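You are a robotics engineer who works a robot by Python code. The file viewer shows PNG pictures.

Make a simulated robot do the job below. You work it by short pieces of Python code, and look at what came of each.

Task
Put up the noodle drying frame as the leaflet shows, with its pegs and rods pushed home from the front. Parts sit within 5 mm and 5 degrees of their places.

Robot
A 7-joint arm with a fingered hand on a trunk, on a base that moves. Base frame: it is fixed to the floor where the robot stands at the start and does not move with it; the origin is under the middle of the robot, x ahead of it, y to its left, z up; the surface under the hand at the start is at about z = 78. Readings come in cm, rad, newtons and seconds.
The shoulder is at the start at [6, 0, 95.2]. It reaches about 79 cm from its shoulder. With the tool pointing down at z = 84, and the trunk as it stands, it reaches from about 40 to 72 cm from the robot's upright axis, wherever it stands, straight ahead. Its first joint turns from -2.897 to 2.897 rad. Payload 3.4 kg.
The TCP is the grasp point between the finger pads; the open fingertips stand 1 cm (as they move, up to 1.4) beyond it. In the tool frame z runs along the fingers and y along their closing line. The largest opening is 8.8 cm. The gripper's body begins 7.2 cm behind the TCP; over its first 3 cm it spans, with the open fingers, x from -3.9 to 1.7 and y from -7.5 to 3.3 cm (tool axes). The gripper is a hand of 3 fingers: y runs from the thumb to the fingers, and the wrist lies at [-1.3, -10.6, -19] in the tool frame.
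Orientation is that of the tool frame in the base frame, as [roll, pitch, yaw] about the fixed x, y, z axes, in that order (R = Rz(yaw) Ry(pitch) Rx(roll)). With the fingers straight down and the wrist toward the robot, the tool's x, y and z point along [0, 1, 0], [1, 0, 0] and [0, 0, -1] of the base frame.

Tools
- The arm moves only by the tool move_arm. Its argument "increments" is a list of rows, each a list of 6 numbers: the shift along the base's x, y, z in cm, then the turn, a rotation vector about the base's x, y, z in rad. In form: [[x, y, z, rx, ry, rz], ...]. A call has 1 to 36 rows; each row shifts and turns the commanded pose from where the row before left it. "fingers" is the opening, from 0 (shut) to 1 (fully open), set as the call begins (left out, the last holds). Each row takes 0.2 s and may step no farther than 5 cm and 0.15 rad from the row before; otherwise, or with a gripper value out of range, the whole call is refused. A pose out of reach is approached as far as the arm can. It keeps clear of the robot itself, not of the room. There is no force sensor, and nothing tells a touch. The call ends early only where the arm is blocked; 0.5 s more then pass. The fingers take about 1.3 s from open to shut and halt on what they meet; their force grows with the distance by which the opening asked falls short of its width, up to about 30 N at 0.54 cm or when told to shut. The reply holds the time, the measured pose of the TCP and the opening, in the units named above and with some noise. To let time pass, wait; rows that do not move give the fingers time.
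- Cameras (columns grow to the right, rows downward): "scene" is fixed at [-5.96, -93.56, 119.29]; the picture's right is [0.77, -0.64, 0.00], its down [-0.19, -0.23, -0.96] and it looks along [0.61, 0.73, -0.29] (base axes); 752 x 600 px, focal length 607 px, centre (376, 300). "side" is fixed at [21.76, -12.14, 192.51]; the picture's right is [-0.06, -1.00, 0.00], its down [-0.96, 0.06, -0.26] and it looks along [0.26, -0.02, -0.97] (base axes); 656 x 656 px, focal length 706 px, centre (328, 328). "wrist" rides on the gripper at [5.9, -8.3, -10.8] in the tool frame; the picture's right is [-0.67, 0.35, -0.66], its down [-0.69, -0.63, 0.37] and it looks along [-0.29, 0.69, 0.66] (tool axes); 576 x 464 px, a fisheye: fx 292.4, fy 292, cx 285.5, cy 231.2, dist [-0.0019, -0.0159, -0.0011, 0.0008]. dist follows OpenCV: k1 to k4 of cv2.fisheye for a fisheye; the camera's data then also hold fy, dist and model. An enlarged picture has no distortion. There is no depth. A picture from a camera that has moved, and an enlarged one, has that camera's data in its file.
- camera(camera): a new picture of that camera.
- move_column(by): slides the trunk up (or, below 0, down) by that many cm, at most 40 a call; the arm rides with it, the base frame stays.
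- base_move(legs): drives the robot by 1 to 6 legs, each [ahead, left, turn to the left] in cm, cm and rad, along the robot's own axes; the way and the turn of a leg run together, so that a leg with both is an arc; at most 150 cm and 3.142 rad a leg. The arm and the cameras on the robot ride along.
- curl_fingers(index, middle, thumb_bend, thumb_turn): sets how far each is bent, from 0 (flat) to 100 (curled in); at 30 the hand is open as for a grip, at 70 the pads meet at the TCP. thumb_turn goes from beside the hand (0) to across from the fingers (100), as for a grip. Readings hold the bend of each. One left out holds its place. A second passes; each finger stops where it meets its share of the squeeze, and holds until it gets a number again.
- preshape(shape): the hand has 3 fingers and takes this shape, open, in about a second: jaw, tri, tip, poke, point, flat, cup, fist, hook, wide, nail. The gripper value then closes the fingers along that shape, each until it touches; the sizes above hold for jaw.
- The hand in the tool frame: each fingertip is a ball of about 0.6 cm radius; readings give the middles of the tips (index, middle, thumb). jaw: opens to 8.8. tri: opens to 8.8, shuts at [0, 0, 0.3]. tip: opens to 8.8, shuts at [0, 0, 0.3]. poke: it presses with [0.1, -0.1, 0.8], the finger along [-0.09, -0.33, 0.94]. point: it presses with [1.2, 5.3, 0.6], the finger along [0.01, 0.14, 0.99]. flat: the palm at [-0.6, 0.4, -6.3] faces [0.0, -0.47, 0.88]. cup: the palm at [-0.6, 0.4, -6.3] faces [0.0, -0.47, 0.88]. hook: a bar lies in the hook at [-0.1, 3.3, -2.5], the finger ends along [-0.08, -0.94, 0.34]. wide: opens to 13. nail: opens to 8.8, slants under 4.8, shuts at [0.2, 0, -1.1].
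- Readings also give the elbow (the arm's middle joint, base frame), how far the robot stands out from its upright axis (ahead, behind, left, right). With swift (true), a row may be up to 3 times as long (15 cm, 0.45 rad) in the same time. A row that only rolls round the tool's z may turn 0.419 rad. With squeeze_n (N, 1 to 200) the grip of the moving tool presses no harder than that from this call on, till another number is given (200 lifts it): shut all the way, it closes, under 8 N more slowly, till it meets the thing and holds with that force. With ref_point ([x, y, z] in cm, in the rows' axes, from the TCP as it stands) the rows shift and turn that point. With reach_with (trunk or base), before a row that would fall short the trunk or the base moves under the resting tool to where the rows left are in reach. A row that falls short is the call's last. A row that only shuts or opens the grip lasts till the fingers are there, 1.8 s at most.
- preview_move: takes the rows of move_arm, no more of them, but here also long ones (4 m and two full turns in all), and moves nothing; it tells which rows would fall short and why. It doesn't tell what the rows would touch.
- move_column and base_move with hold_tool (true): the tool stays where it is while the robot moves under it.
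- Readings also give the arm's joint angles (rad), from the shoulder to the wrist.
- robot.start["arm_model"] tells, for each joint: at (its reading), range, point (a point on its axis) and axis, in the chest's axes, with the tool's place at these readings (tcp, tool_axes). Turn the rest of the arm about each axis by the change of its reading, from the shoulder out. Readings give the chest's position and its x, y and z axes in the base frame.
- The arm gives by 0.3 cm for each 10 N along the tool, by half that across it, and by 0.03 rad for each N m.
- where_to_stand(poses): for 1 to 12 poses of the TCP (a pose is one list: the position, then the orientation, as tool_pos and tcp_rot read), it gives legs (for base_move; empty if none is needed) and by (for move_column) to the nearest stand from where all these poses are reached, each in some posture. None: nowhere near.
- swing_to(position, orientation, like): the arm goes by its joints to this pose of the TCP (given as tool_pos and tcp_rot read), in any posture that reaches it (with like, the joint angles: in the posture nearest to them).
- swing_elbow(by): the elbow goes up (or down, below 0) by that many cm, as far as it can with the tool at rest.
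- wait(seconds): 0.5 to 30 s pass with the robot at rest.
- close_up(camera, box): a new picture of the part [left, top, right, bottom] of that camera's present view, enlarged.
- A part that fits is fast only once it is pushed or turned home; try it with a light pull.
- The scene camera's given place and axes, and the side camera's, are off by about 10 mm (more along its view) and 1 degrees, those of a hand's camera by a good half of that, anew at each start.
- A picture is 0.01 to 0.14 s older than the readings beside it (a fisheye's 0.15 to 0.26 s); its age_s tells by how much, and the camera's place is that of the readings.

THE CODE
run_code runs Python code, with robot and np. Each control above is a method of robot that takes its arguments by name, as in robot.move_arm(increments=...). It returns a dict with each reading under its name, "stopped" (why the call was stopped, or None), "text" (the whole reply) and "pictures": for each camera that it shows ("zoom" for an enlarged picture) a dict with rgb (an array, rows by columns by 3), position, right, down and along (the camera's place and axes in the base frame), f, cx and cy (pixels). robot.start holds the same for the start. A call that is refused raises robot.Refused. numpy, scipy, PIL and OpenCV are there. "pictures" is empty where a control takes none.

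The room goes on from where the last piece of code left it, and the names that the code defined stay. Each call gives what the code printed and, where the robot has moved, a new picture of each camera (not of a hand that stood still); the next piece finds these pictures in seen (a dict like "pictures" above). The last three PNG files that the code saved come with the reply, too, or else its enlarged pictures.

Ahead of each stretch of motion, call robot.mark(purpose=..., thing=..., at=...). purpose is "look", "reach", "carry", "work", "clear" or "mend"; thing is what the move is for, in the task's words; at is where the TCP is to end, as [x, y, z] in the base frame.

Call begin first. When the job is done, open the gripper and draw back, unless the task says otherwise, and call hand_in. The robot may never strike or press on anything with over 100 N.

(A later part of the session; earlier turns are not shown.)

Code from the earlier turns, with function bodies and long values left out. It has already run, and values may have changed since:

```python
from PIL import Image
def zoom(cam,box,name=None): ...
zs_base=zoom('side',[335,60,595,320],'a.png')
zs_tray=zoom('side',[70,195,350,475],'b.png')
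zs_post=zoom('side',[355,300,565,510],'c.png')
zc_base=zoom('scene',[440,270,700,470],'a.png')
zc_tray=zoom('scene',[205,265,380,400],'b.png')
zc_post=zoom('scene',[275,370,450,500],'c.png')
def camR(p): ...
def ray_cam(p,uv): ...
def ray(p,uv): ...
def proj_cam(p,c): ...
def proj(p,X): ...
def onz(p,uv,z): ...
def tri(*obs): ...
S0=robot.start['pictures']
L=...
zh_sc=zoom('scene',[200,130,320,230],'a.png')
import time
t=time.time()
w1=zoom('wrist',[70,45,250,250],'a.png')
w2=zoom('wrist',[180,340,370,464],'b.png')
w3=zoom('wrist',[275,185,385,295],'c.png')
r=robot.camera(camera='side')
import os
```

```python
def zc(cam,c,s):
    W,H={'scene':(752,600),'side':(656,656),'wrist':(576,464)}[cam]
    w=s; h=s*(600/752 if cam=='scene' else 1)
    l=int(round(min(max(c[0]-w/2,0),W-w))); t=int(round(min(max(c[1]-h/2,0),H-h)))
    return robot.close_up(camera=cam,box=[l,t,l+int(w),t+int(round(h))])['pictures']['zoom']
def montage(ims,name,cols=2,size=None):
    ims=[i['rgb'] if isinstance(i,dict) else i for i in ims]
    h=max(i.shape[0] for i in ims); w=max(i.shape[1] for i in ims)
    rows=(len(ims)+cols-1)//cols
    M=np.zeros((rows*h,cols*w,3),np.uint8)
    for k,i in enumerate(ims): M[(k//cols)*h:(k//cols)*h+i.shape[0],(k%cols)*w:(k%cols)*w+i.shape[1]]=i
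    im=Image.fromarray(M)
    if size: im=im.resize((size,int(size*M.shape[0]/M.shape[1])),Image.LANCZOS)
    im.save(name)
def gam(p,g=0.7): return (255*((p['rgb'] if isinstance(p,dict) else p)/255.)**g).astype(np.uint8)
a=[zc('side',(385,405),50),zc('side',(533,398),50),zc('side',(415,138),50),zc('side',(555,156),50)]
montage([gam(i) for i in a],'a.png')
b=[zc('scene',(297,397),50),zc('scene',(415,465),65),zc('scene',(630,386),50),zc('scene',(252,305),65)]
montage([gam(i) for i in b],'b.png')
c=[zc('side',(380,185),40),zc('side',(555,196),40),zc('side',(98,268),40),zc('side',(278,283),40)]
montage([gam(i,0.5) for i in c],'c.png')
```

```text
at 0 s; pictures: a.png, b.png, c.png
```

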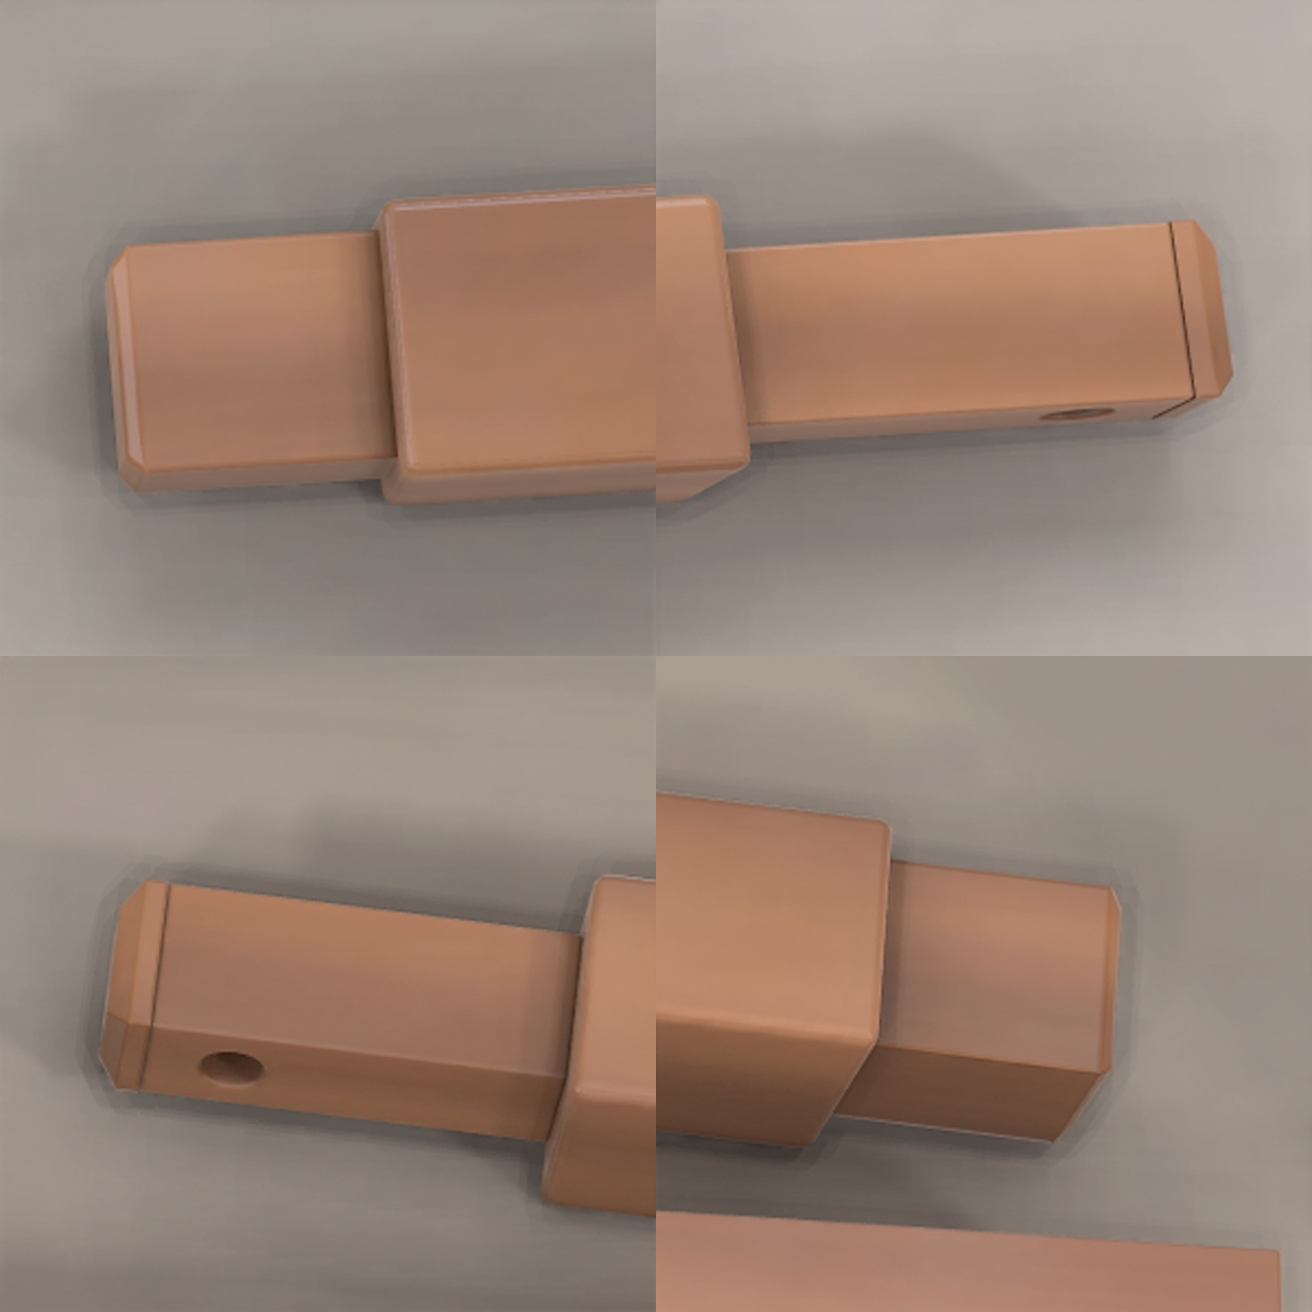

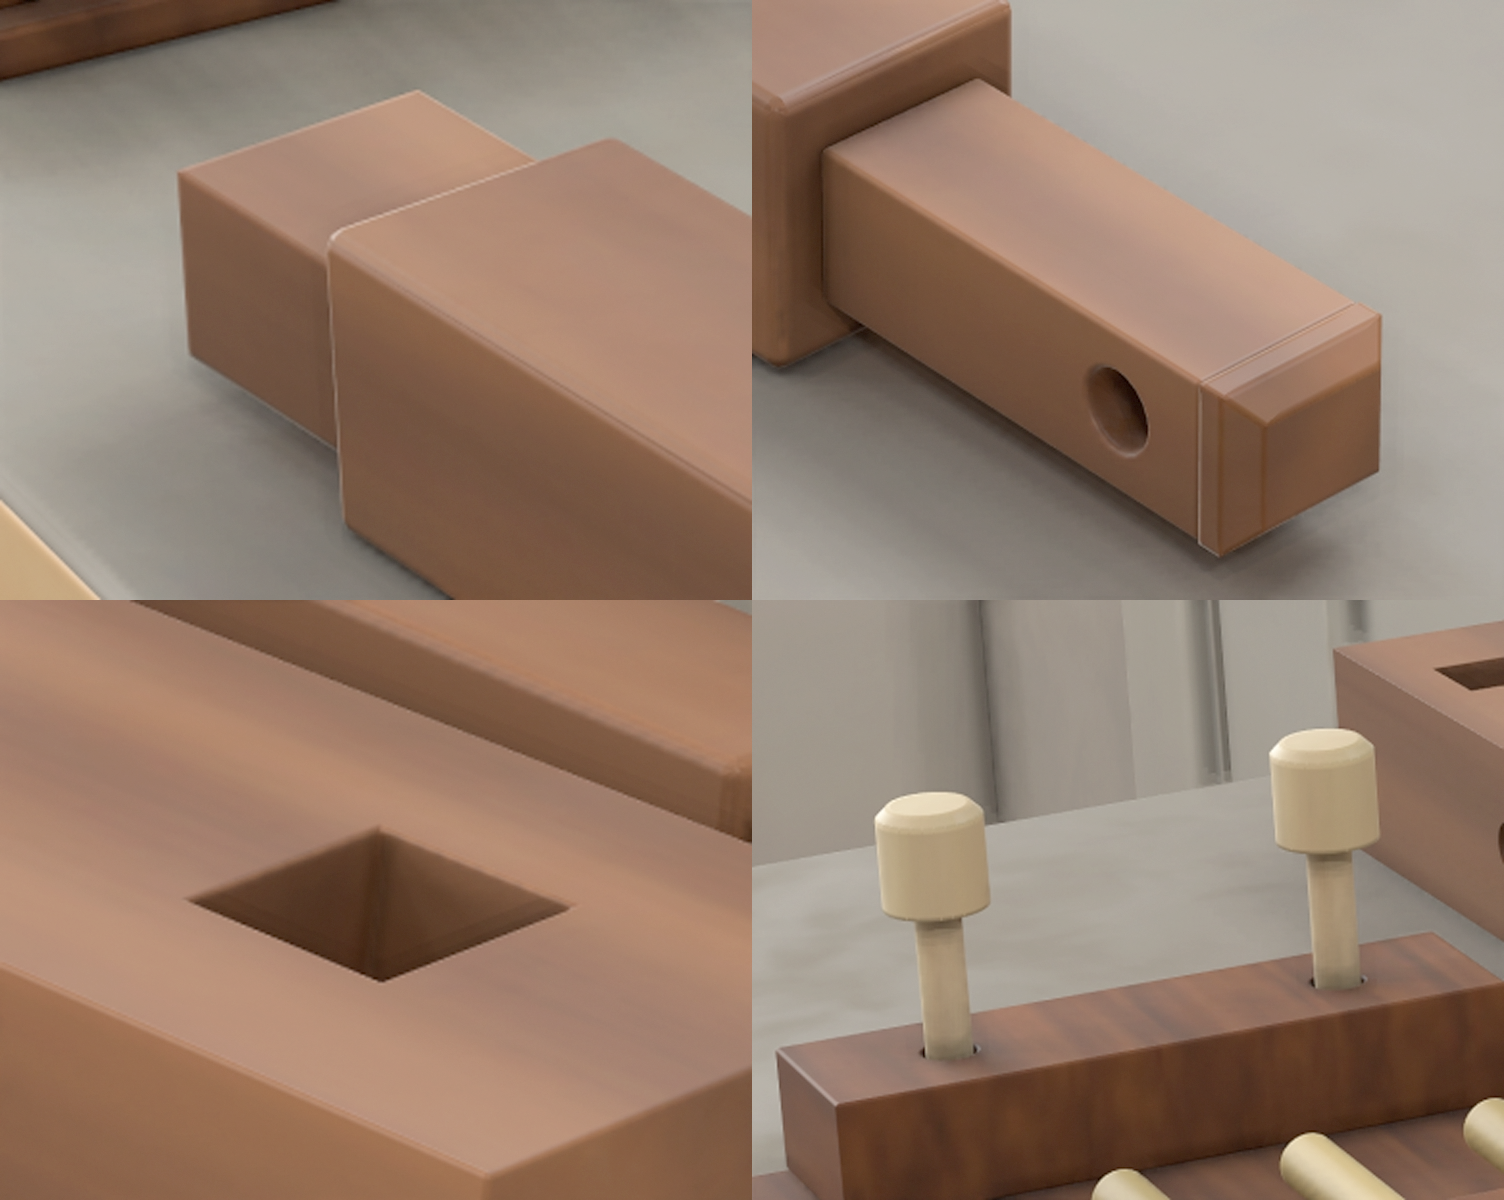

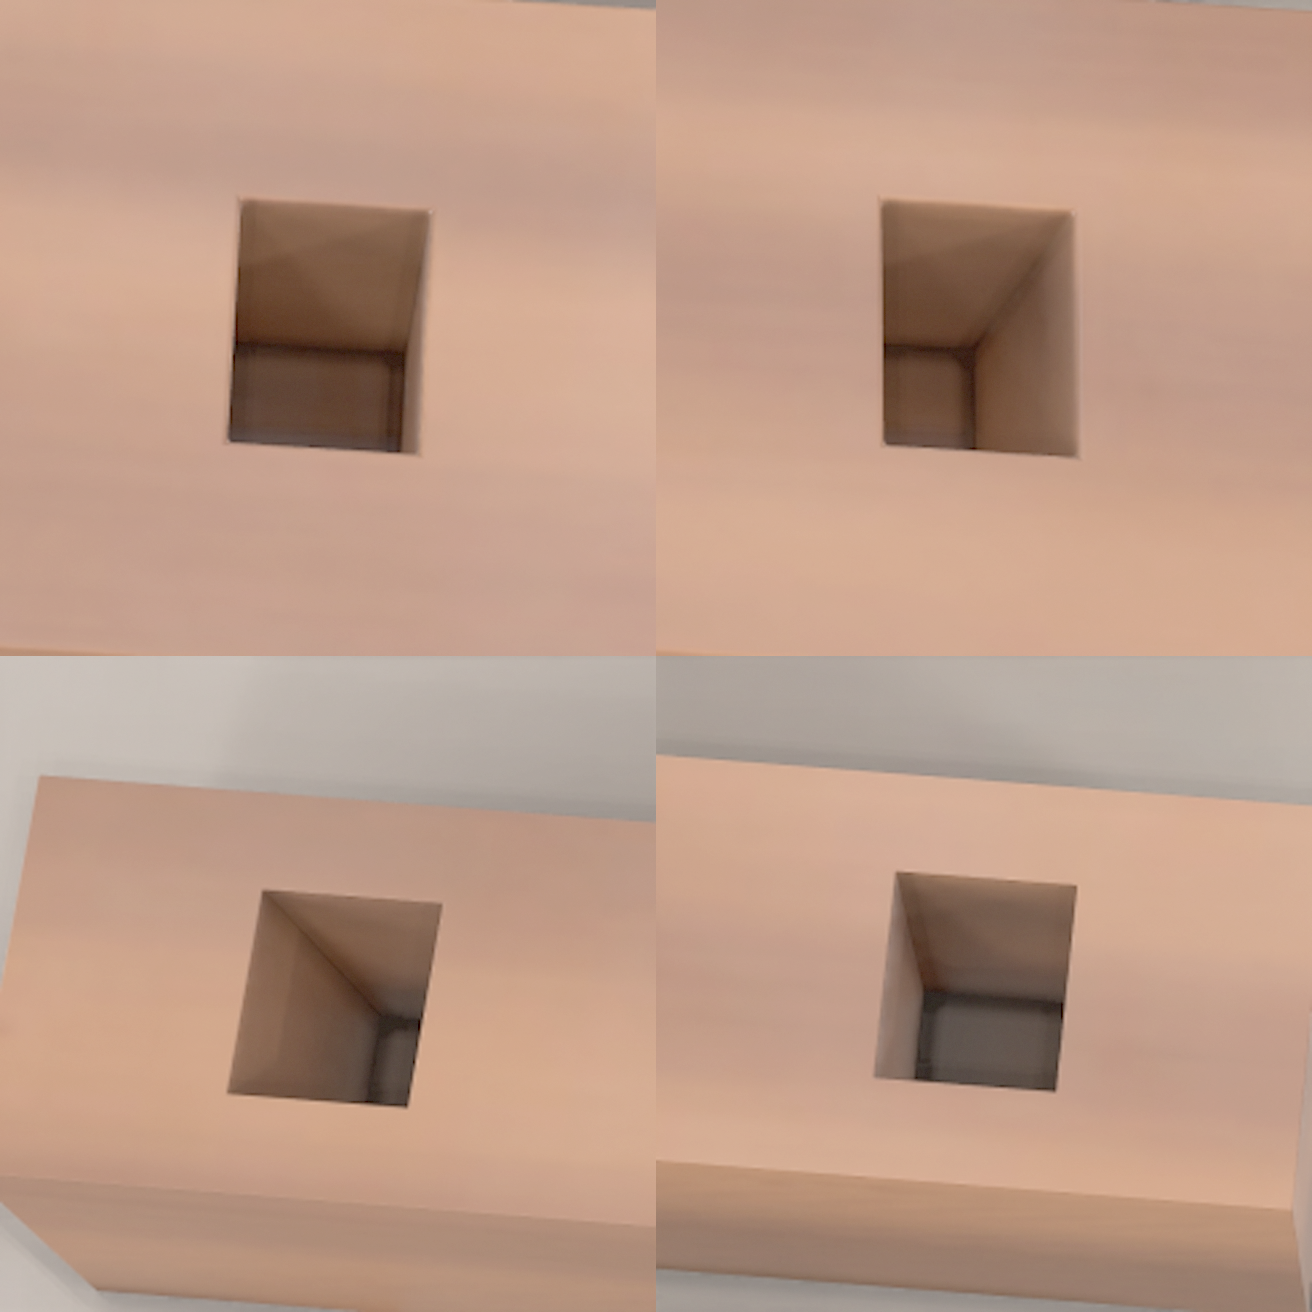

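```python
lib=r'''
import numpy as np, cv2
from scipy.spatial.transform import Rotation as Rot
from scipy.ndimage import map_coordinates, gaussian_filter1d
def rv(v): return cv2.Rodrigues(np.asarray(v,float).reshape(3,1))[0]
def lg(R): return Rot.from_matrix(R).as_rotvec()
def Rx(a): return rv([a,0,0])
def Ry(a): return rv([0,a,0])
def Rz(a): return rv([0,0,a])
def unit(v): v=np.asarray(v,float); return v/np.linalg.norm(v,axis=-1,keepdims=True)
EX,EY,EZ=np.eye(3)
# ---------- shapes: each gives list of edge groups (points, tangents, n1, n2, weight) and solids
def seg(a,b,n1,n2,step_n,w=1.,m=0.12):
    s=np.linspace(m,1-m,step_n)[:,None] if step_n>1 else np.array([[.5]])
    a=np.asarray(a,float);b=np.asarray(b,float);N=len(s);o=np.ones((N,1))
    return np.hstack([a+s*(b-a),o*unit(b-a),o*n1,o*n2,o*w])
def box(lo,hi,n,w=1.,caps=(1,1),bev=0.,longs=True):
    out=[];B=[np.array(lo,float),np.array(hi,float)];E=np.eye(3)
    for ax in range(3):
        j,k=[i for i in range(3) if i!=ax]
        for sj in (0,1):
            for sk in (0,1):
                if ax!=2 and not caps[sk]: continue
                if ax==2 and not longs: continue
                a=np.zeros(3);a[j]=B[sj][j]-bev*(2*sj-1);a[k]=B[sk][k]-bev*(2*sk-1);b=a.copy();a[ax]=B[0][ax];b[ax]=B[1][ax]
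                out.append(seg(a,b,E[j]*(2*sj-1),E[k]*(2*sk-1),n[ax],w,0.15 if n[ax]<12 else 0.03))
    return out
def rect(c,hx,hy,nz,n=5,w=1.):
    c=np.array(c,float);q=[c+[hx,hy,0],c+[-hx,hy,0],c+[-hx,-hy,0],c+[hx,-hy,0]]
    return [seg(q[i],q[(i+1)%4],EZ*nz,EZ*nz,n,w,.2) for i in range(4)]
def circ(c,r,u,v,nrm,n=12,w=1.,outer=False):
    t=(np.arange(n)[:,None]+.5)*2*np.pi/n;rad=np.cos(t)*u+np.sin(t)*v;o=np.ones((n,1))
    return [np.hstack([np.array(c)+r*rad,-np.sin(t)*u+np.cos(t)*v,o*nrm,rad if outer else o*nrm,o*w])]
def cyl(z0,z1,r,n,camo,w=1.):
    d=np.hypot(camo[0],camo[1]);a=np.arctan2(camo[1],camo[0]);b=np.arccos(min(r/d,1));v=unit([camo[0],camo[1],0]);out=[]
    for s in (1,-1):
        p=r*np.array([np.cos(a+s*b),np.sin(a+s*b),0]);out.append(seg(p+z0*EZ,p+z1*EZ,v,v,n,w,0.08))
    return out
def sh_base(P,camo):
    bw,bl,bh,mh,mx,my=P['dbase']
    e=box([-bw/2,-bl/2,-bh],[bw/2,bl/2,0],(8,30,5),caps=(1,1))
    for s in(1,-1): e+=rect([0,s*mh,0],mx/2,my/2,1)
    return np.vstack(e)
def so_base(P):
    bw,bl,bh=P['dbase'][:3];return [([-bw/2,-bl/2,-bh],[bw/2,bl/2,0])]
def sh_post(P,camo):
    pw,pl,lx,ly,ll,ux,uy,ul,hz,hr=P['dpost']
    e=box([-pw/2,-pw/2,0],[pw/2,pw/2,pl],(4,4,20),w=.5,bev=0.03)
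    e+=box([-lx/2,-ly/2,-ll+.2],[lx/2,ly/2,0],(4,4,6),caps=(0,0))
    e+=box([-ux/2,-uy/2,pl],[ux/2,uy/2,pl+ul-.3],(4,4,10),caps=(0,0))
    e+=box([-lx/2+.2,-ly/2+.2,-ll],[lx/2-.2,ly/2-.2,0],(4,4,1),caps=(1,0),longs=False,w=.4)
    e+=box([-ux/2+.3,-uy/2+.3,pl],[ux/2-.3,uy/2-.3,pl+ul],(4,4,1),caps=(0,1),longs=False,w=.4)
    for s in(1,-1): e+=circ([s*ux/2,0,pl+hz],hr,EY,EZ,s*EX,12)
    return np.vstack(e)
def so_post(P):
    pw,pl,lx,ly,ll,ux,uy,ul,hz,hr=P['dpost'];q=pw/2-.04
    return [([-q,-q,0.04],[q,q,pl-.04]),([-lx/2,-ly/2,-ll+.2],[lx/2,ly/2,0]),([-ux/2,-uy/2,pl],[ux/2,uy/2,pl+ul-.3])]
def sh_bar(P,camo):
    rw,rl,rh,mx,my,sp,hz,hr=P['dbar'];mh=P['dbase'][3]
    e=box([-rw/2,-rl/2,0],[rw/2,rl/2,rh],(5,30,5))
    for s in(1,-1): e+=rect([0,s*mh,rh],mx/2,my/2,1)+rect([0,s*mh,0],mx/2,my/2,-1)
    for k in range(-2,3): e+=circ([-rw/2,k*sp,hz],hr,EY,EZ,-EX,12)
    return np.vstack(e)
def so_bar(P):
    rw,rl,rh=P['dbar'][:3];return [([-rw/2,-rl/2,0],[rw/2,rl/2,rh])]
def sh_rod(P,camo):
    r,L=P['drod']
    return np.vstack(cyl(-L/2,L/2,r,24,camo)+circ([0,0,L/2],r-.12,EX,EY,EZ,12,.5,True)+circ([0,0,-L/2],r-.12,EX,EY,-EZ,12,.5,True))
def so_rod(P):
    r,L=P['drod'];r*=.62;return [([-r,-r,-L/2+.15],[r,r,L/2-.15])]
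def sh_peg(P,camo):
    R,H,r,L=P['dpeg']
    return np.vstack(cyl(-H+.25,-.05,R,6,camo)+cyl(0,L-.2,r,14,camo)+circ([0,0,-H],R-.25,EX,EY,-EZ,12,.4,True)+circ([0,0,-0.03],R-.03,EX,EY,EZ,12,.5,True)+circ([0,0,L],r-.12,EX,EY,EZ,8,.4,True))
def so_peg(P):
    R,H,r,L=P['dpeg'];R*=.68;r*=.55;return [([-R,-R,-H+.1],[R,R,-.05]),([-r,-r,0],[r,r,L-.15])]
SH={'base':(sh_base,so_base,['dbase']),'post':(sh_post,so_post,['dpost']),'bar':(sh_bar,so_bar,['dbar','dbase']),'rod':(sh_rod,so_rod,['drod']),'peg':(sh_peg,so_peg,['dpeg'])}
def hitbox(o,X,lo,hi,eps=0.06):
    d=X-o;L=np.linalg.norm(d,axis=1);d=d/L[:,None];d[np.abs(d)<1e-9]=1e-9
    t1=(np.array(lo)+.015-o)/d;t2=(np.array(hi)-.015-o)/d
    tn=np.minimum(t1,t2).max(1);tf=np.maximum(t1,t2).min(1)
    return (tn<tf)&(tn<L-eps)&(tf>0)
'''
open('lib.py','w').write(lib); exec(lib)

P={};PRI={}
def setp(n,v,sig=None,mean=None):
    P[n]=np.array(v,float)
    if sig is not None: PRI[n]=(np.array(v if mean is None else mean,float),np.ones(len(P[n]))*np.array(sig,float))
setp('scene',[0]*6,[1,1,1,.015,.015,.015]); setp('side',[0]*6,[1,1,1.5,.015,.015,.015]); setp('wrist',[0]*6,[.5,.5,.5,.009,.009,.009])
setp('dbase',[8,38,4.1,15.1,2.8,2.05],1); setp('dpost',[3.3,20,2.7,1.9,3.2,2.1,2.1,6.3,4.7,.45],.5); setp('dbar',[4.4,37,4.1,2.25,2.25,4.85,2.05,.5],.5)
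setp('drod',[.55,19.5],[.1,1]); setp('dpeg',[.9,1.9,.4,4.5],[.2,.3,.1,.6]); setp('table',[77.6],1.)
SHOTS={}
def toolT(r): return Rot.from_euler('xyz',r['tcp_rot']).as_matrix(),np.array(r['tool_pos'],float)
def newshot(name,r):
    SHOTS[name]=dict(name=name,r={k:v for k,v in r.items() if k not in('pictures',)},T=toolT(r),tiles={'scene':[],'side':[],'wrist':[]},objs={})
    setp('T'+name,[0]*6,[.08,.08,.08,.003,.003,.003]); return SHOTS[name]
def tool_of(sh,P):
    R,t=sh['T'];d=P['T'+sh['name']];return rv(d[3:])@R,t+d[:3]
def campose(sh,cam,p,P):
    R0=p.get('_R')
    if R0 is None: R0=p['_R']=camR(p)
    t0=np.array(p['position'],float);c=P[cam]
    if cam!='wrist': return rv(c[3:])@R0,t0+c[:3]
    d=P['T'+sh['name']];D=rv(d[3:]);tt=sh['T'][1]
    return D@R0@rv(c[3:]),tt+d[:3]+D@(t0+R0@c[:3]-tt)
def cdeps(sh,cam): return [cam]+(['T'+sh['name']] if cam=='wrist' else [])
def cpic(sh,cam,p):
    R,t=campose(sh,cam,p,P);q={k:v for k,v in p.items() if k!='_R'};q.update(position=t,right=R[:,0],down=R[:,1],along=R[:,2]);return q
s0=newshot('0',robot.start)
for cam,boxes in {'side':[(385,190,110),(470,190,110),(545,190,110),(430,150,110),(520,150,110),(410,400,110),(510,400,110),(115,290,110),(195,290,110),(275,290,110),(185,355,110),(295,355,110),(250,365,110)],
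                  'scene':[(500,345,125),(580,365,125),(640,390,125),(330,410,125),(395,455,125),(290,310,125),(330,335,125),(260,345,125)],
                  'wrist':[(110,85,80),(150,140,80),(200,205,80),(75,150,80),(230,410,80),(300,430,80),(310,225,80),(100,225,90),(150,220,90),(210,300,90),(170,340,90),(120,290,90),(170,270,90)]}.items():
    for x,y,s in boxes: s0['tiles'][cam].append(zc(cam,(x,y),s))
print([len(v) for v in s0['tiles'].values()],[ (t['f'],t['rgb'].shape) for t in s0['tiles']['wrist']])
```

```text
[8, 13, 13] [(914.7, (576, 576, 3)), (1405.5, (576, 576, 3)), (1858.9, (576, 576, 3)), (902.3, (576, 576, 3)), (1210.8, (576, 576, 3)), (1206.2, (576, 576, 3)), (2054.7, (576, 576, 3)), (1123.9, (576, 576, 3)), (1424.4, (576, 576, 3)), (1602.7, (576, 576, 3)), (1297.6, (576, 576, 3)), (1145.2, (576, 576, 3)), (1482.8, (576, 576, 3))]
at 0 s; pictures: 063_zoom.png, 064_zoom.png, 065_zoom.png
```

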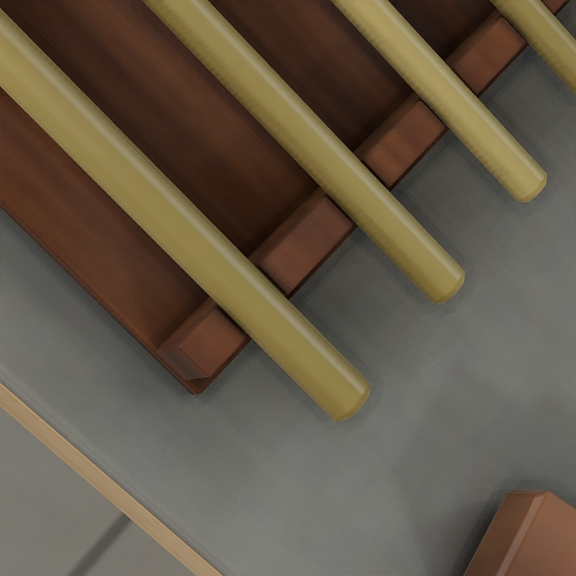

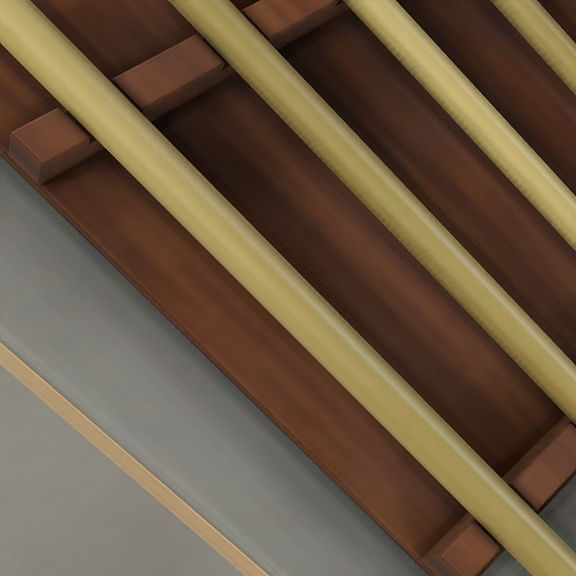

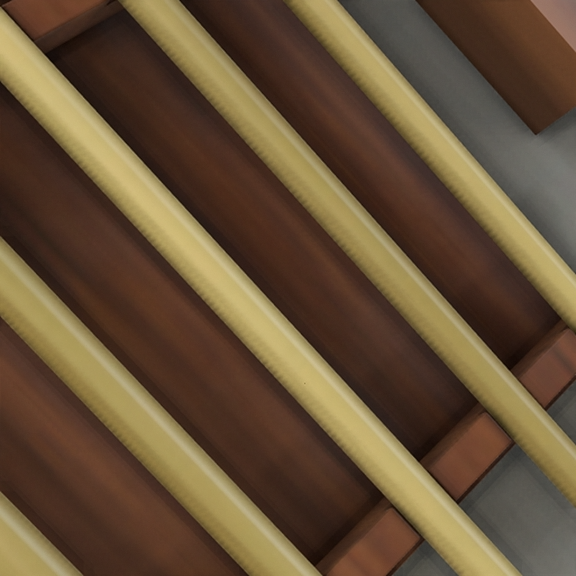

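```python
lib2=r'''
OBJ={}   # name -> (kind, posefn(P,sh), deps(sh))
def add_free(name,kind,R,t,sig=(3,3,3,.3,.3,.3)):
    R=np.array(R,float);setp(name,list(t)+[0,0,0],sig)
    OBJ[name]=(kind,lambda P,sh,R=R,n=name:(rv(P[n][3:])@R,P[n][:3]),lambda sh,n=name:[n])
def add_hand(name,kind,R,t,sh,sig=(1,1,1,.15,.15,.15)):
    Rt,tt=tool_of(sh,P);Rl=Rt.T@R;setp(name,list(Rt.T@(t-tt))+[0,0,0],sig)
    def fn(P,sh,Rl=Rl,n=name):
        Rt,tt=tool_of(sh,P);return Rt@rv(P[n][3:])@Rl,tt+Rt@P[n][:3]
    OBJ[name]=(kind,fn,lambda sh,n=name:[n,'T'+sh['name']])
def opose(n,sh=None): return OBJ[n][1](P,sh)
def inhand(n,sh):
    Rt,tt=tool_of(sh,P);R,t=opose(n,sh);return Rt.T@R,Rt.T@(t-tt)
def solve(blocks,free,it=6,verbose=False,c=2.0):
    idx={};k=0
    for n in free: idx[n]=slice(k,k+len(P[n]));k+=len(P[n])
    blocks=[b for b in blocks if any(d in idx for d in b[0])]
    for i in range(it):
        H=np.zeros((k,k));g=np.zeros(k);cost=0;cnt=0
        for deps,f,rob in blocks:
            r=f(P);cols=[];J=[]
            for d in dict.fromkeys(deps):
                if d not in idx: continue
                for j in range(len(P[d])):
                    o=P[d][j];P[d][j]=o+1e-5;J.append((f(P)-r)/1e-5);P[d][j]=o;cols.append(idx[d].start+j)
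            J=np.array(J);w=(1/(1+(r/c)**2)**2 if rob else np.ones(len(r)))*(rob if rob else 1)
            H[np.ix_(cols,cols)]+=(J*w)@J.T;g[cols]+=(J*w)@r;cost+=(w*r*r).sum();cnt+=len(r)
        for n in free:
            if n in PRI:
                m,s=PRI[n];ii=np.arange(k)[idx[n]];H[ii,ii]+=1/s**2;g[ii]+=(P[n]-m)/s**2
        d=-np.linalg.solve(H+1e-9*np.eye(k),g)
        for n in free: P[n]=P[n]+d[idx[n]]
        if verbose: print(i,round(cost,1),cnt,np.abs(d).max().round(4))
        if np.abs(d).max()<2e-4: break
    C=np.sqrt(np.diag(np.linalg.inv(H+1e-9*np.eye(k))));return {n:C[idx[n]] for n in free}
def ptblock(sh,cam,p,uv,Xf,deps,sig=0.07):
    rc=ray_cam(p,uv);a=unit(np.cross(rc,[0,1,0.]));b=np.cross(rc,a)
    def f(P):
        R,t=campose(sh,cam,p,P);c=(Xf(P)-t)@R;return np.array([c@a,c@b])/sig
    return (cdeps(sh,cam)+deps,f,0)
def objpt(n,sh,fl):
    def f(P):
        R,t=OBJ[n][1](P,sh);return R@np.array(fl(P),float)+t
    return f,OBJ[n][2](sh)+SH[OBJ[n][0]][2]
def handpt(sh,x):
    def f(P):
        R,t=tool_of(sh,P);return R@np.array(x,float)+t
    return f,['T'+sh['name']]
def handmask(sh,cam,p):
    return None
def visible(sh,n,o,E,R,t):
    X=E[:,:3]@R.T+t;v=unit(o-X);d1=(E[:,6:9]@R.T*v).sum(1);d2=(E[:,9:12]@R.T*v).sum(1)
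    ok=np.maximum(d1,d2)>0.06
    ok&=~((np.minimum(d1,d2)>0)&(np.minimum(d1,d2)<0.06))
    for m in sh['objs']:
        Rm,tm=opose(m,sh)
        for lo,hi in SH[OBJ[m][0]][1](P): ok&=~hitbox((o-tm)@Rm,(X-tm)@Rm,lo,hi)
    return X,ok,np.minimum(d1,d2)>0
def prep(p):
    if '_im' not in p:
        lab=cv2.cvtColor(p['rgb'],cv2.COLOR_RGB2LAB).astype(np.float32);lab[...,1:]*=2.2
        p['_im']=cv2.GaussianBlur(lab,(0,0),0.9).astype(np.float16)
    return p['_im'].astype(np.float32)
def edgeblocks(sh,names,rad,cams=('scene','side','wrist'),sig=0.025,thr=2.0):
    out=[]
    for cam in cams:
        T=sh['tiles'][cam]
        if not T: continue
        Rc,tc=campose(sh,cam,T[0],P)
        for n in names:
            if n not in sh['objs'] or cam in sh['objs'][n]: continue
            kind,pf,df=OBJ[n];R,t=pf(P,sh);camo=(tc-t)@R;E=SH[kind][0](P,camo)
            X,ok,crease=visible(sh,n,tc,E,R,t);c=(X-tc)@Rc;tn=E[:,3:6]@R.T@Rc;ok&=c[:,2]>1
            best=np.full(len(X),-1);sc=np.zeros(len(X))
            for i,p in enumerate(T):
                uv=proj_cam(p,c);h,w=p['rgb'].shape[:2];mg=np.minimum(np.minimum(uv[:,0],w-uv[:,0]),np.minimum(uv[:,1],h-uv[:,1]))
                s=np.where(mg>8+rad*p['f']/c[:,2]*.7,p['f']*(1+mg/3000),0);b=ok&(s>sc);best[b]=i;sc[b]=s[b]
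            I=[];N=[];dbg=[]
            for i,p in enumerate(T):
                ii=np.where(best==i)[0]
                if not len(ii): continue
                uv=proj_cam(p,c[ii]);tv=proj_cam(p,c[ii]+.01*tn[ii])-uv;tv=unit(tv);nv=np.c_[-tv[:,1],tv[:,0]]
                dist=np.linalg.norm(c[ii],axis=1);pxcm=np.linalg.norm(proj_cam(p,c[ii]+.01*unit(np.cross(c[ii],tn[ii])))-uv,axis=1)/.01
                rp=np.maximum(rad*pxcm,2.5);K=int(min(rp.max()*2+4,120));s=np.arange(-K,K+1)*.5;ts=np.array([-3,-1.5,0,1.5,3])
                G=uv[:,None,None,:]+s[None,:,None,None]*nv[:,None,None,:]+ts[None,None,:,None]*tv[:,None,None,:]-.5
                G=G.astype(np.float32);v=cv2.remap(prep(p),G[...,0].reshape(len(ii),-1),G[...,1].reshape(len(ii),-1),cv2.INTER_LINEAR,borderMode=cv2.BORDER_REPLICATE).reshape(len(ii),len(s),5,3).mean(2)
                gm=np.linalg.norm(gaussian_filter1d(v,1.5,axis=1,order=1,mode='nearest'),axis=2)*2
                pk=np.zeros_like(gm,bool);pk[:,1:-1]=(gm[:,1:-1]>=gm[:,:-2])&(gm[:,1:-1]>gm[:,2:])
                scv=gm*pk*(np.abs(s)[None]<=rp[:,None])*np.exp(-.5*(s[None]/rp[:,None]*1.2)**2);j=scv.argmax(1)
                for q in range(len(ii)):
                    k=j[q]
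                    if scv[q,k]<=0 or gm[q,k]<thr: continue
                    a,b,d=gm[q,k-1:k+2];off=s[k]+.25*(a-d)/(a-2*b+d-1e-9);m=uv[q]+off*nv[q]
                    r1=ray_cam(p,m);r2=ray_cam(p,m+tv[q]);I.append(ii[q]);N.append(unit(np.cross(r1,r2)));dbg.append((i,m))
            if len(I)<4: continue
            I=np.array(I);N=np.array(N);dd=np.linalg.norm(c[I],axis=1);W=E[I,12]**.5*np.where(crease[I],.7,1)/np.hypot(sig*.6,sig*.8*dd/100)
            cache={}
            def f(P,sh=sh,cam=cam,p=T[0],pf=pf,kind=kind,camo=camo,I=I,N=N,W=W,cache=cache):
                Rc,tc=campose(sh,cam,p,P);R,t=pf(P,sh);key=b''.join(P[d].tobytes() for d in SH[kind][2])
                if key not in cache:
                    if len(cache)>40: cache.clear()
                    cache[key]=SH[kind][0](P,camo)[I,:3]
                return (((cache[key]@R.T+t-tc)@Rc)*N).sum(1)*W
            f.info=(sh['name'],cam,n,dbg,W)
            out.append((cdeps(sh,cam)+df(sh)+SH[kind][2],f,0.3))
    return out
def report(bl):
    for d,f,r in bl:
        if hasattr(f,'info'):
            x=f(P)/f.info[4];print(f.info[:3],len(x),'med|r| mm %.2f'%(10*np.median(np.abs(x))),'in %.2f'%np.mean(np.abs(x)<.06))
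def overlay(sh,cam,p,names=None,extra=(),g=.75):
    im=np.ascontiguousarray(gam(p,g));Rc,tc=campose(sh,cam,p,P)
    for n in (names or sh['objs']):
        R,t=opose(n,sh);E=SH[OBJ[n][0]][0](P,(tc-t)@R);X,ok,cr=visible(sh,n,tc,E,R,t);c=(X-tc)@Rc;ok&=c[:,2]>1
        for u in proj_cam(p,c[ok]):
            if np.abs(u).max()<5000: cv2.circle(im,(int((u[0]-.5)*16),int((u[1]-.5)*16)),22,(0,255,0),-1,cv2.LINE_AA,4)
    for X in extra:
        u=proj_cam(p,(np.array(X)-tc)@Rc)[0]
        if np.abs(u).max()<5000: cv2.drawMarker(im,(int(u[0]),int(u[1])),(255,0,0),cv2.MARKER_CROSS,14,1)
    return im
def tips(sh):
    R,t=tool_of(sh,P);return [R@np.array(x)+t for x in sh['r']['fingertips']]
'''
open('lib2.py','w').write(lib2); exec(lib2)
setp('base',[74.8,-40.2,-0.128],[3,3,.1]); OBJ['base']=('base',lambda P,sh:(Rz(P['base'][2]),np.array([P['base'][0],P['base'][1],P['table'][0]+P['dbase'][2]])),lambda sh:['base','table','dbase'])
setp('bar0',[62,8.4,-0.144],[3,3,.1]); OBJ['bar0']=('bar',lambda P,sh:(Rz(P['bar0'][2]),np.array([P['bar0'][0],P['bar0'][1],P['table'][0]])),lambda sh:['bar0','table'])
setp('A0',[38.4,-23.3,0],[3,3,.1]); OBJ['A0']=('post',lambda P,sh:(Rz(P['A0'][2])@Rx(np.pi/2),np.array([P['A0'][0],P['A0'][1],P['table'][0]+P['dpost'][0]/2])),lambda sh:['A0','table','dpost'])
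setp('B0',[82,-54,-0.2],[3,3,.2]); OBJ['B0']=('post',lambda P,sh:(Rz(P['B0'][2])@Rx(-np.pi/2),np.array([P['B0'][0],P['B0'][1],P['table'][0]+P['dpost'][0]/2])),lambda sh:['B0','table','dpost'])
add_free('peg1_0','peg',Rx(np.pi),[53.4,11.7,83],(2,2,2,.05,.05,.001)); add_free('peg2_0','peg',Rx(np.pi),[46.5,13,83],(2,2,2,.05,.05,.001))
bs=lambda a,b,c:(lambda P:[a*P['dbase'][0]/2,b*P['dbase'][1]/2,c*P['dbase'][2]])
br=lambda a,b,c:(lambda P:[a*P['dbar'][0]/2,b*P['dbar'][1]/2,c*P['dbar'][2]])
pb=lambda a,b,c:(lambda P:[a*P['dpost'][0]/2,b*P['dpost'][0]/2,c*P['dpost'][1]])
pg=lambda P:[0,0,-P['dpeg'][1]]
M0=[]
def man(n,fl,*obs):
    for cam,p,uv in obs: M0.append(ptblock(s0,cam,p,uv,*objpt(n,s0,fl),sig=.12))
man('base',bs(-1,1,0),('side',zs_base,(52,364)),('scene',zc_base,(40,171)),('wrist',w3,(88,217)))
man('base',bs(1,1,0),('side',zs_base,(59,259)),('scene',zc_base,(137,146)),('wrist',w3,(221,92)))
man('base',bs(1,-1,0),('side',zs_base,(612,294)),('scene',zc_base,(677,357)))
man('base',bs(-1,-1,0),('side',zs_base,(613,402)),('scene',zc_base,(571,400)))
man('base',bs(-1,-1,-1),('side',zs_base,(594,423)),('scene',zc_base,(561,476)))
man('base',bs(-1,1,-1),('side',zs_base,(51,388)),('scene',zc_base,(39,226)))
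man('bar0',br(-1,1,1),('side',zs_tray,(15,196)),('scene',zc_tray,(280,88)),('wrist',w1,(122,100)))
man('bar0',br(1,1,1),('side',zs_tray,(23,141)),('scene',zc_tray,(357,76)),('wrist',w1,(193,104)))
man('bar0',br(1,-1,1),('side',zs_tray,(539,181)),('scene',zc_tray,(707,266)),('wrist',w1,(540,516)))
man('bar0',br(-1,-1,1),('side',zs_tray,(536,238)),('scene',zc_tray,(617,286)),('wrist',w1,(504,544)))
man('bar0',br(-1,-1,0),('side',zs_tray,(533,254)),('scene',zc_tray,(619,373)),('wrist',w1,(484,558)))
man('peg1_0',pg,('side',zs_tray,(220,296)),('scene',zc_tray,(276,122)),('wrist',w1,(219,305)))
man('peg2_0',pg,('side',zs_tray,(204,397)),('scene',zc_tray,(130,146)),('wrist',w1,(67,335)))
# post A: local y -> world z
man('A0',pb(-1,1,1),('side',zs_post,(499,338)),('scene',zc_post,(470,357)),('wrist',w2,(434,454)))
man('A0',pb(1,1,1),('side',zs_post,(492,276)),('scene',zc_post,(555,319)),('wrist',w2,(446,382)))
man('A0',pb(-1,1,0),('side',zs_post,(112,362)),('scene',zc_post,(82,119)),('wrist',w2,(168,291)))
man('A0',pb(1,1,0),('side',zs_post,(107,298)),('scene',zc_post,(163,91)),('wrist',w2,(201,219)))
man('B0',pb(1,-1,0),('side',zs_base,(537,211)),('scene',zc_base,(661,309)))
man('B0',pb(1,-1,1),('side',zs_base,(252,177)),('scene',zc_base,(378,194)))
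man('B0',pb(-1,-1,0),('side',zs_base,(534,253)))
ft=robot.start['fingertips']
TB0=[ptblock(s0,'scene',zh_sc,(189,523),*handpt(s0,ft[2]),sig=.2),ptblock(s0,'scene',zh_sc,(560,488),*handpt(s0,ft[1]),sig=.2),ptblock(s0,'scene',zh_sc,(524,478),*handpt(s0,ft[0]),sig=.2),
 ptblock(s0,'wrist',w3,(190,203),*handpt(s0,ft[0]),sig=.1),ptblock(s0,'wrist',w3,(265,283),*handpt(s0,ft[1]),sig=.1),ptblock(s0,'wrist',w2,(242,183),*handpt(s0,ft[2]),sig=.1)]
FREE0=['scene','side','wrist','T0','table','dbase','dbar','dpost','base','bar0','A0','B0','peg1_0','peg2_0']
C=solve(M0+TB0,FREE0,verbose=True)
for n in FREE0: print(n,P[n],C[n])
print([f(P).round(1) for d,f,r in TB0]); print(np.array([np.linalg.norm(f(P)) for d,f,r in M0]).round(1))
for n in ['base','bar0','A0','B0','peg1_0','peg2_0']: s0['objs'][n]=()
montage([overlay(s0,'side',zs_base),overlay(s0,'scene',zc_base),overlay(s0,'scene',zc_tray),overlay(s0,'scene',zc_post)],'a.png')
montage([overlay(s0,'wrist',w1),overlay(s0,'wrist',w2,extra=tips(s0)),overlay(s0,'wrist',w3,extra=tips(s0)),overlay(s0,'scene',zh_sc,extra=tips(s0))],'b.png')
```

```text
0 5777.0 116 2.4764
1 310.6 116 0.0951
2 307.6 116 0.0025
3 307.6 116 0.0
scene [ 0.982  2.204 -0.202  0.009  0.013  0.007] [0.532 0.596 0.279 0.002 0.002 0.006]
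side [ 0.609 -0.519  1.04   0.003  0.015  0.004] [0.645 0.597 0.598 0.005 0.006 0.006]
wrist [-0.756 -0.058  0.656  0.011  0.008  0.01 ] [0.092 0.107 0.138 0.005 0.004 0.005]
T0 [-0.001 -0.011 -0.008  0.    -0.002 -0.   ] [0.079 0.079 0.079 0.003 0.003 0.003]
table [78.283] [0.222]
dbase [ 8.292 37.705  3.592 15.1    2.8    2.05 ] [0.104 0.242 0.086 1.    1.    1.   ]
dbar [ 4.29  36.866  3.96   2.25   2.25   4.85   2.05   0.5  ] [0.077 0.251 0.103 0.5   0.5   0.5   0.5   0.5  ]
dpost [ 3.106 19.82   2.7    1.9    3.2    2.1    2.1    6.3    4.7    0.45 ] [0.058 0.138 0.5   0.5   0.5   0.5   0.5   0.5   0.5   0.5  ]
base [ 72.951 -39.332  -0.128] [0.321 0.293 0.006]
bar0 [60.454  8.453 -0.143] [0.235 0.232 0.006]
A0 [ 37.011 -23.297   0.001] [0.161 0.178 0.007]
B0 [ 79.579 -54.307  -0.201] [0.419 0.382 0.009]
peg1_0 [52.    11.784 83.533 -0.    -0.002  0.   ] [0.251 0.26  0.228 0.05  0.05  0.001]
peg2_0 [45.115 12.851 83.543  0.    -0.002 -0.   ] [0.234 0.263 0.232 0.05  0.05  0.001]
[array([ 1.4, -0.1]), array([ 0.3, -0.3]), array([-0.3, -0.3]), array([-0.5, -0.5]), array([0.8, 0.5]), array([-0.6,  0.7])]
[ 2.7  1.4 13.6  1.1  1.4  6.7  2.   1.2  1.2  1.7  0.8  0.3  1.4  1.1  0.9  1.   0.4  1.   0.2  1.2  0.5  0.3  1.9  1.6  0.7  1.3  1.6  1.   3.   0.4  0.3
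  0.4  0.4  0.4  0.3  1.1  0.7  1.6  0.4  0.7  2.4  0.9  0.7  0.7  0.6  0.8  0.4  0.8  1.2  0.9  1.8  0.5]
at 0 s; pictures: a.png, b.png
```

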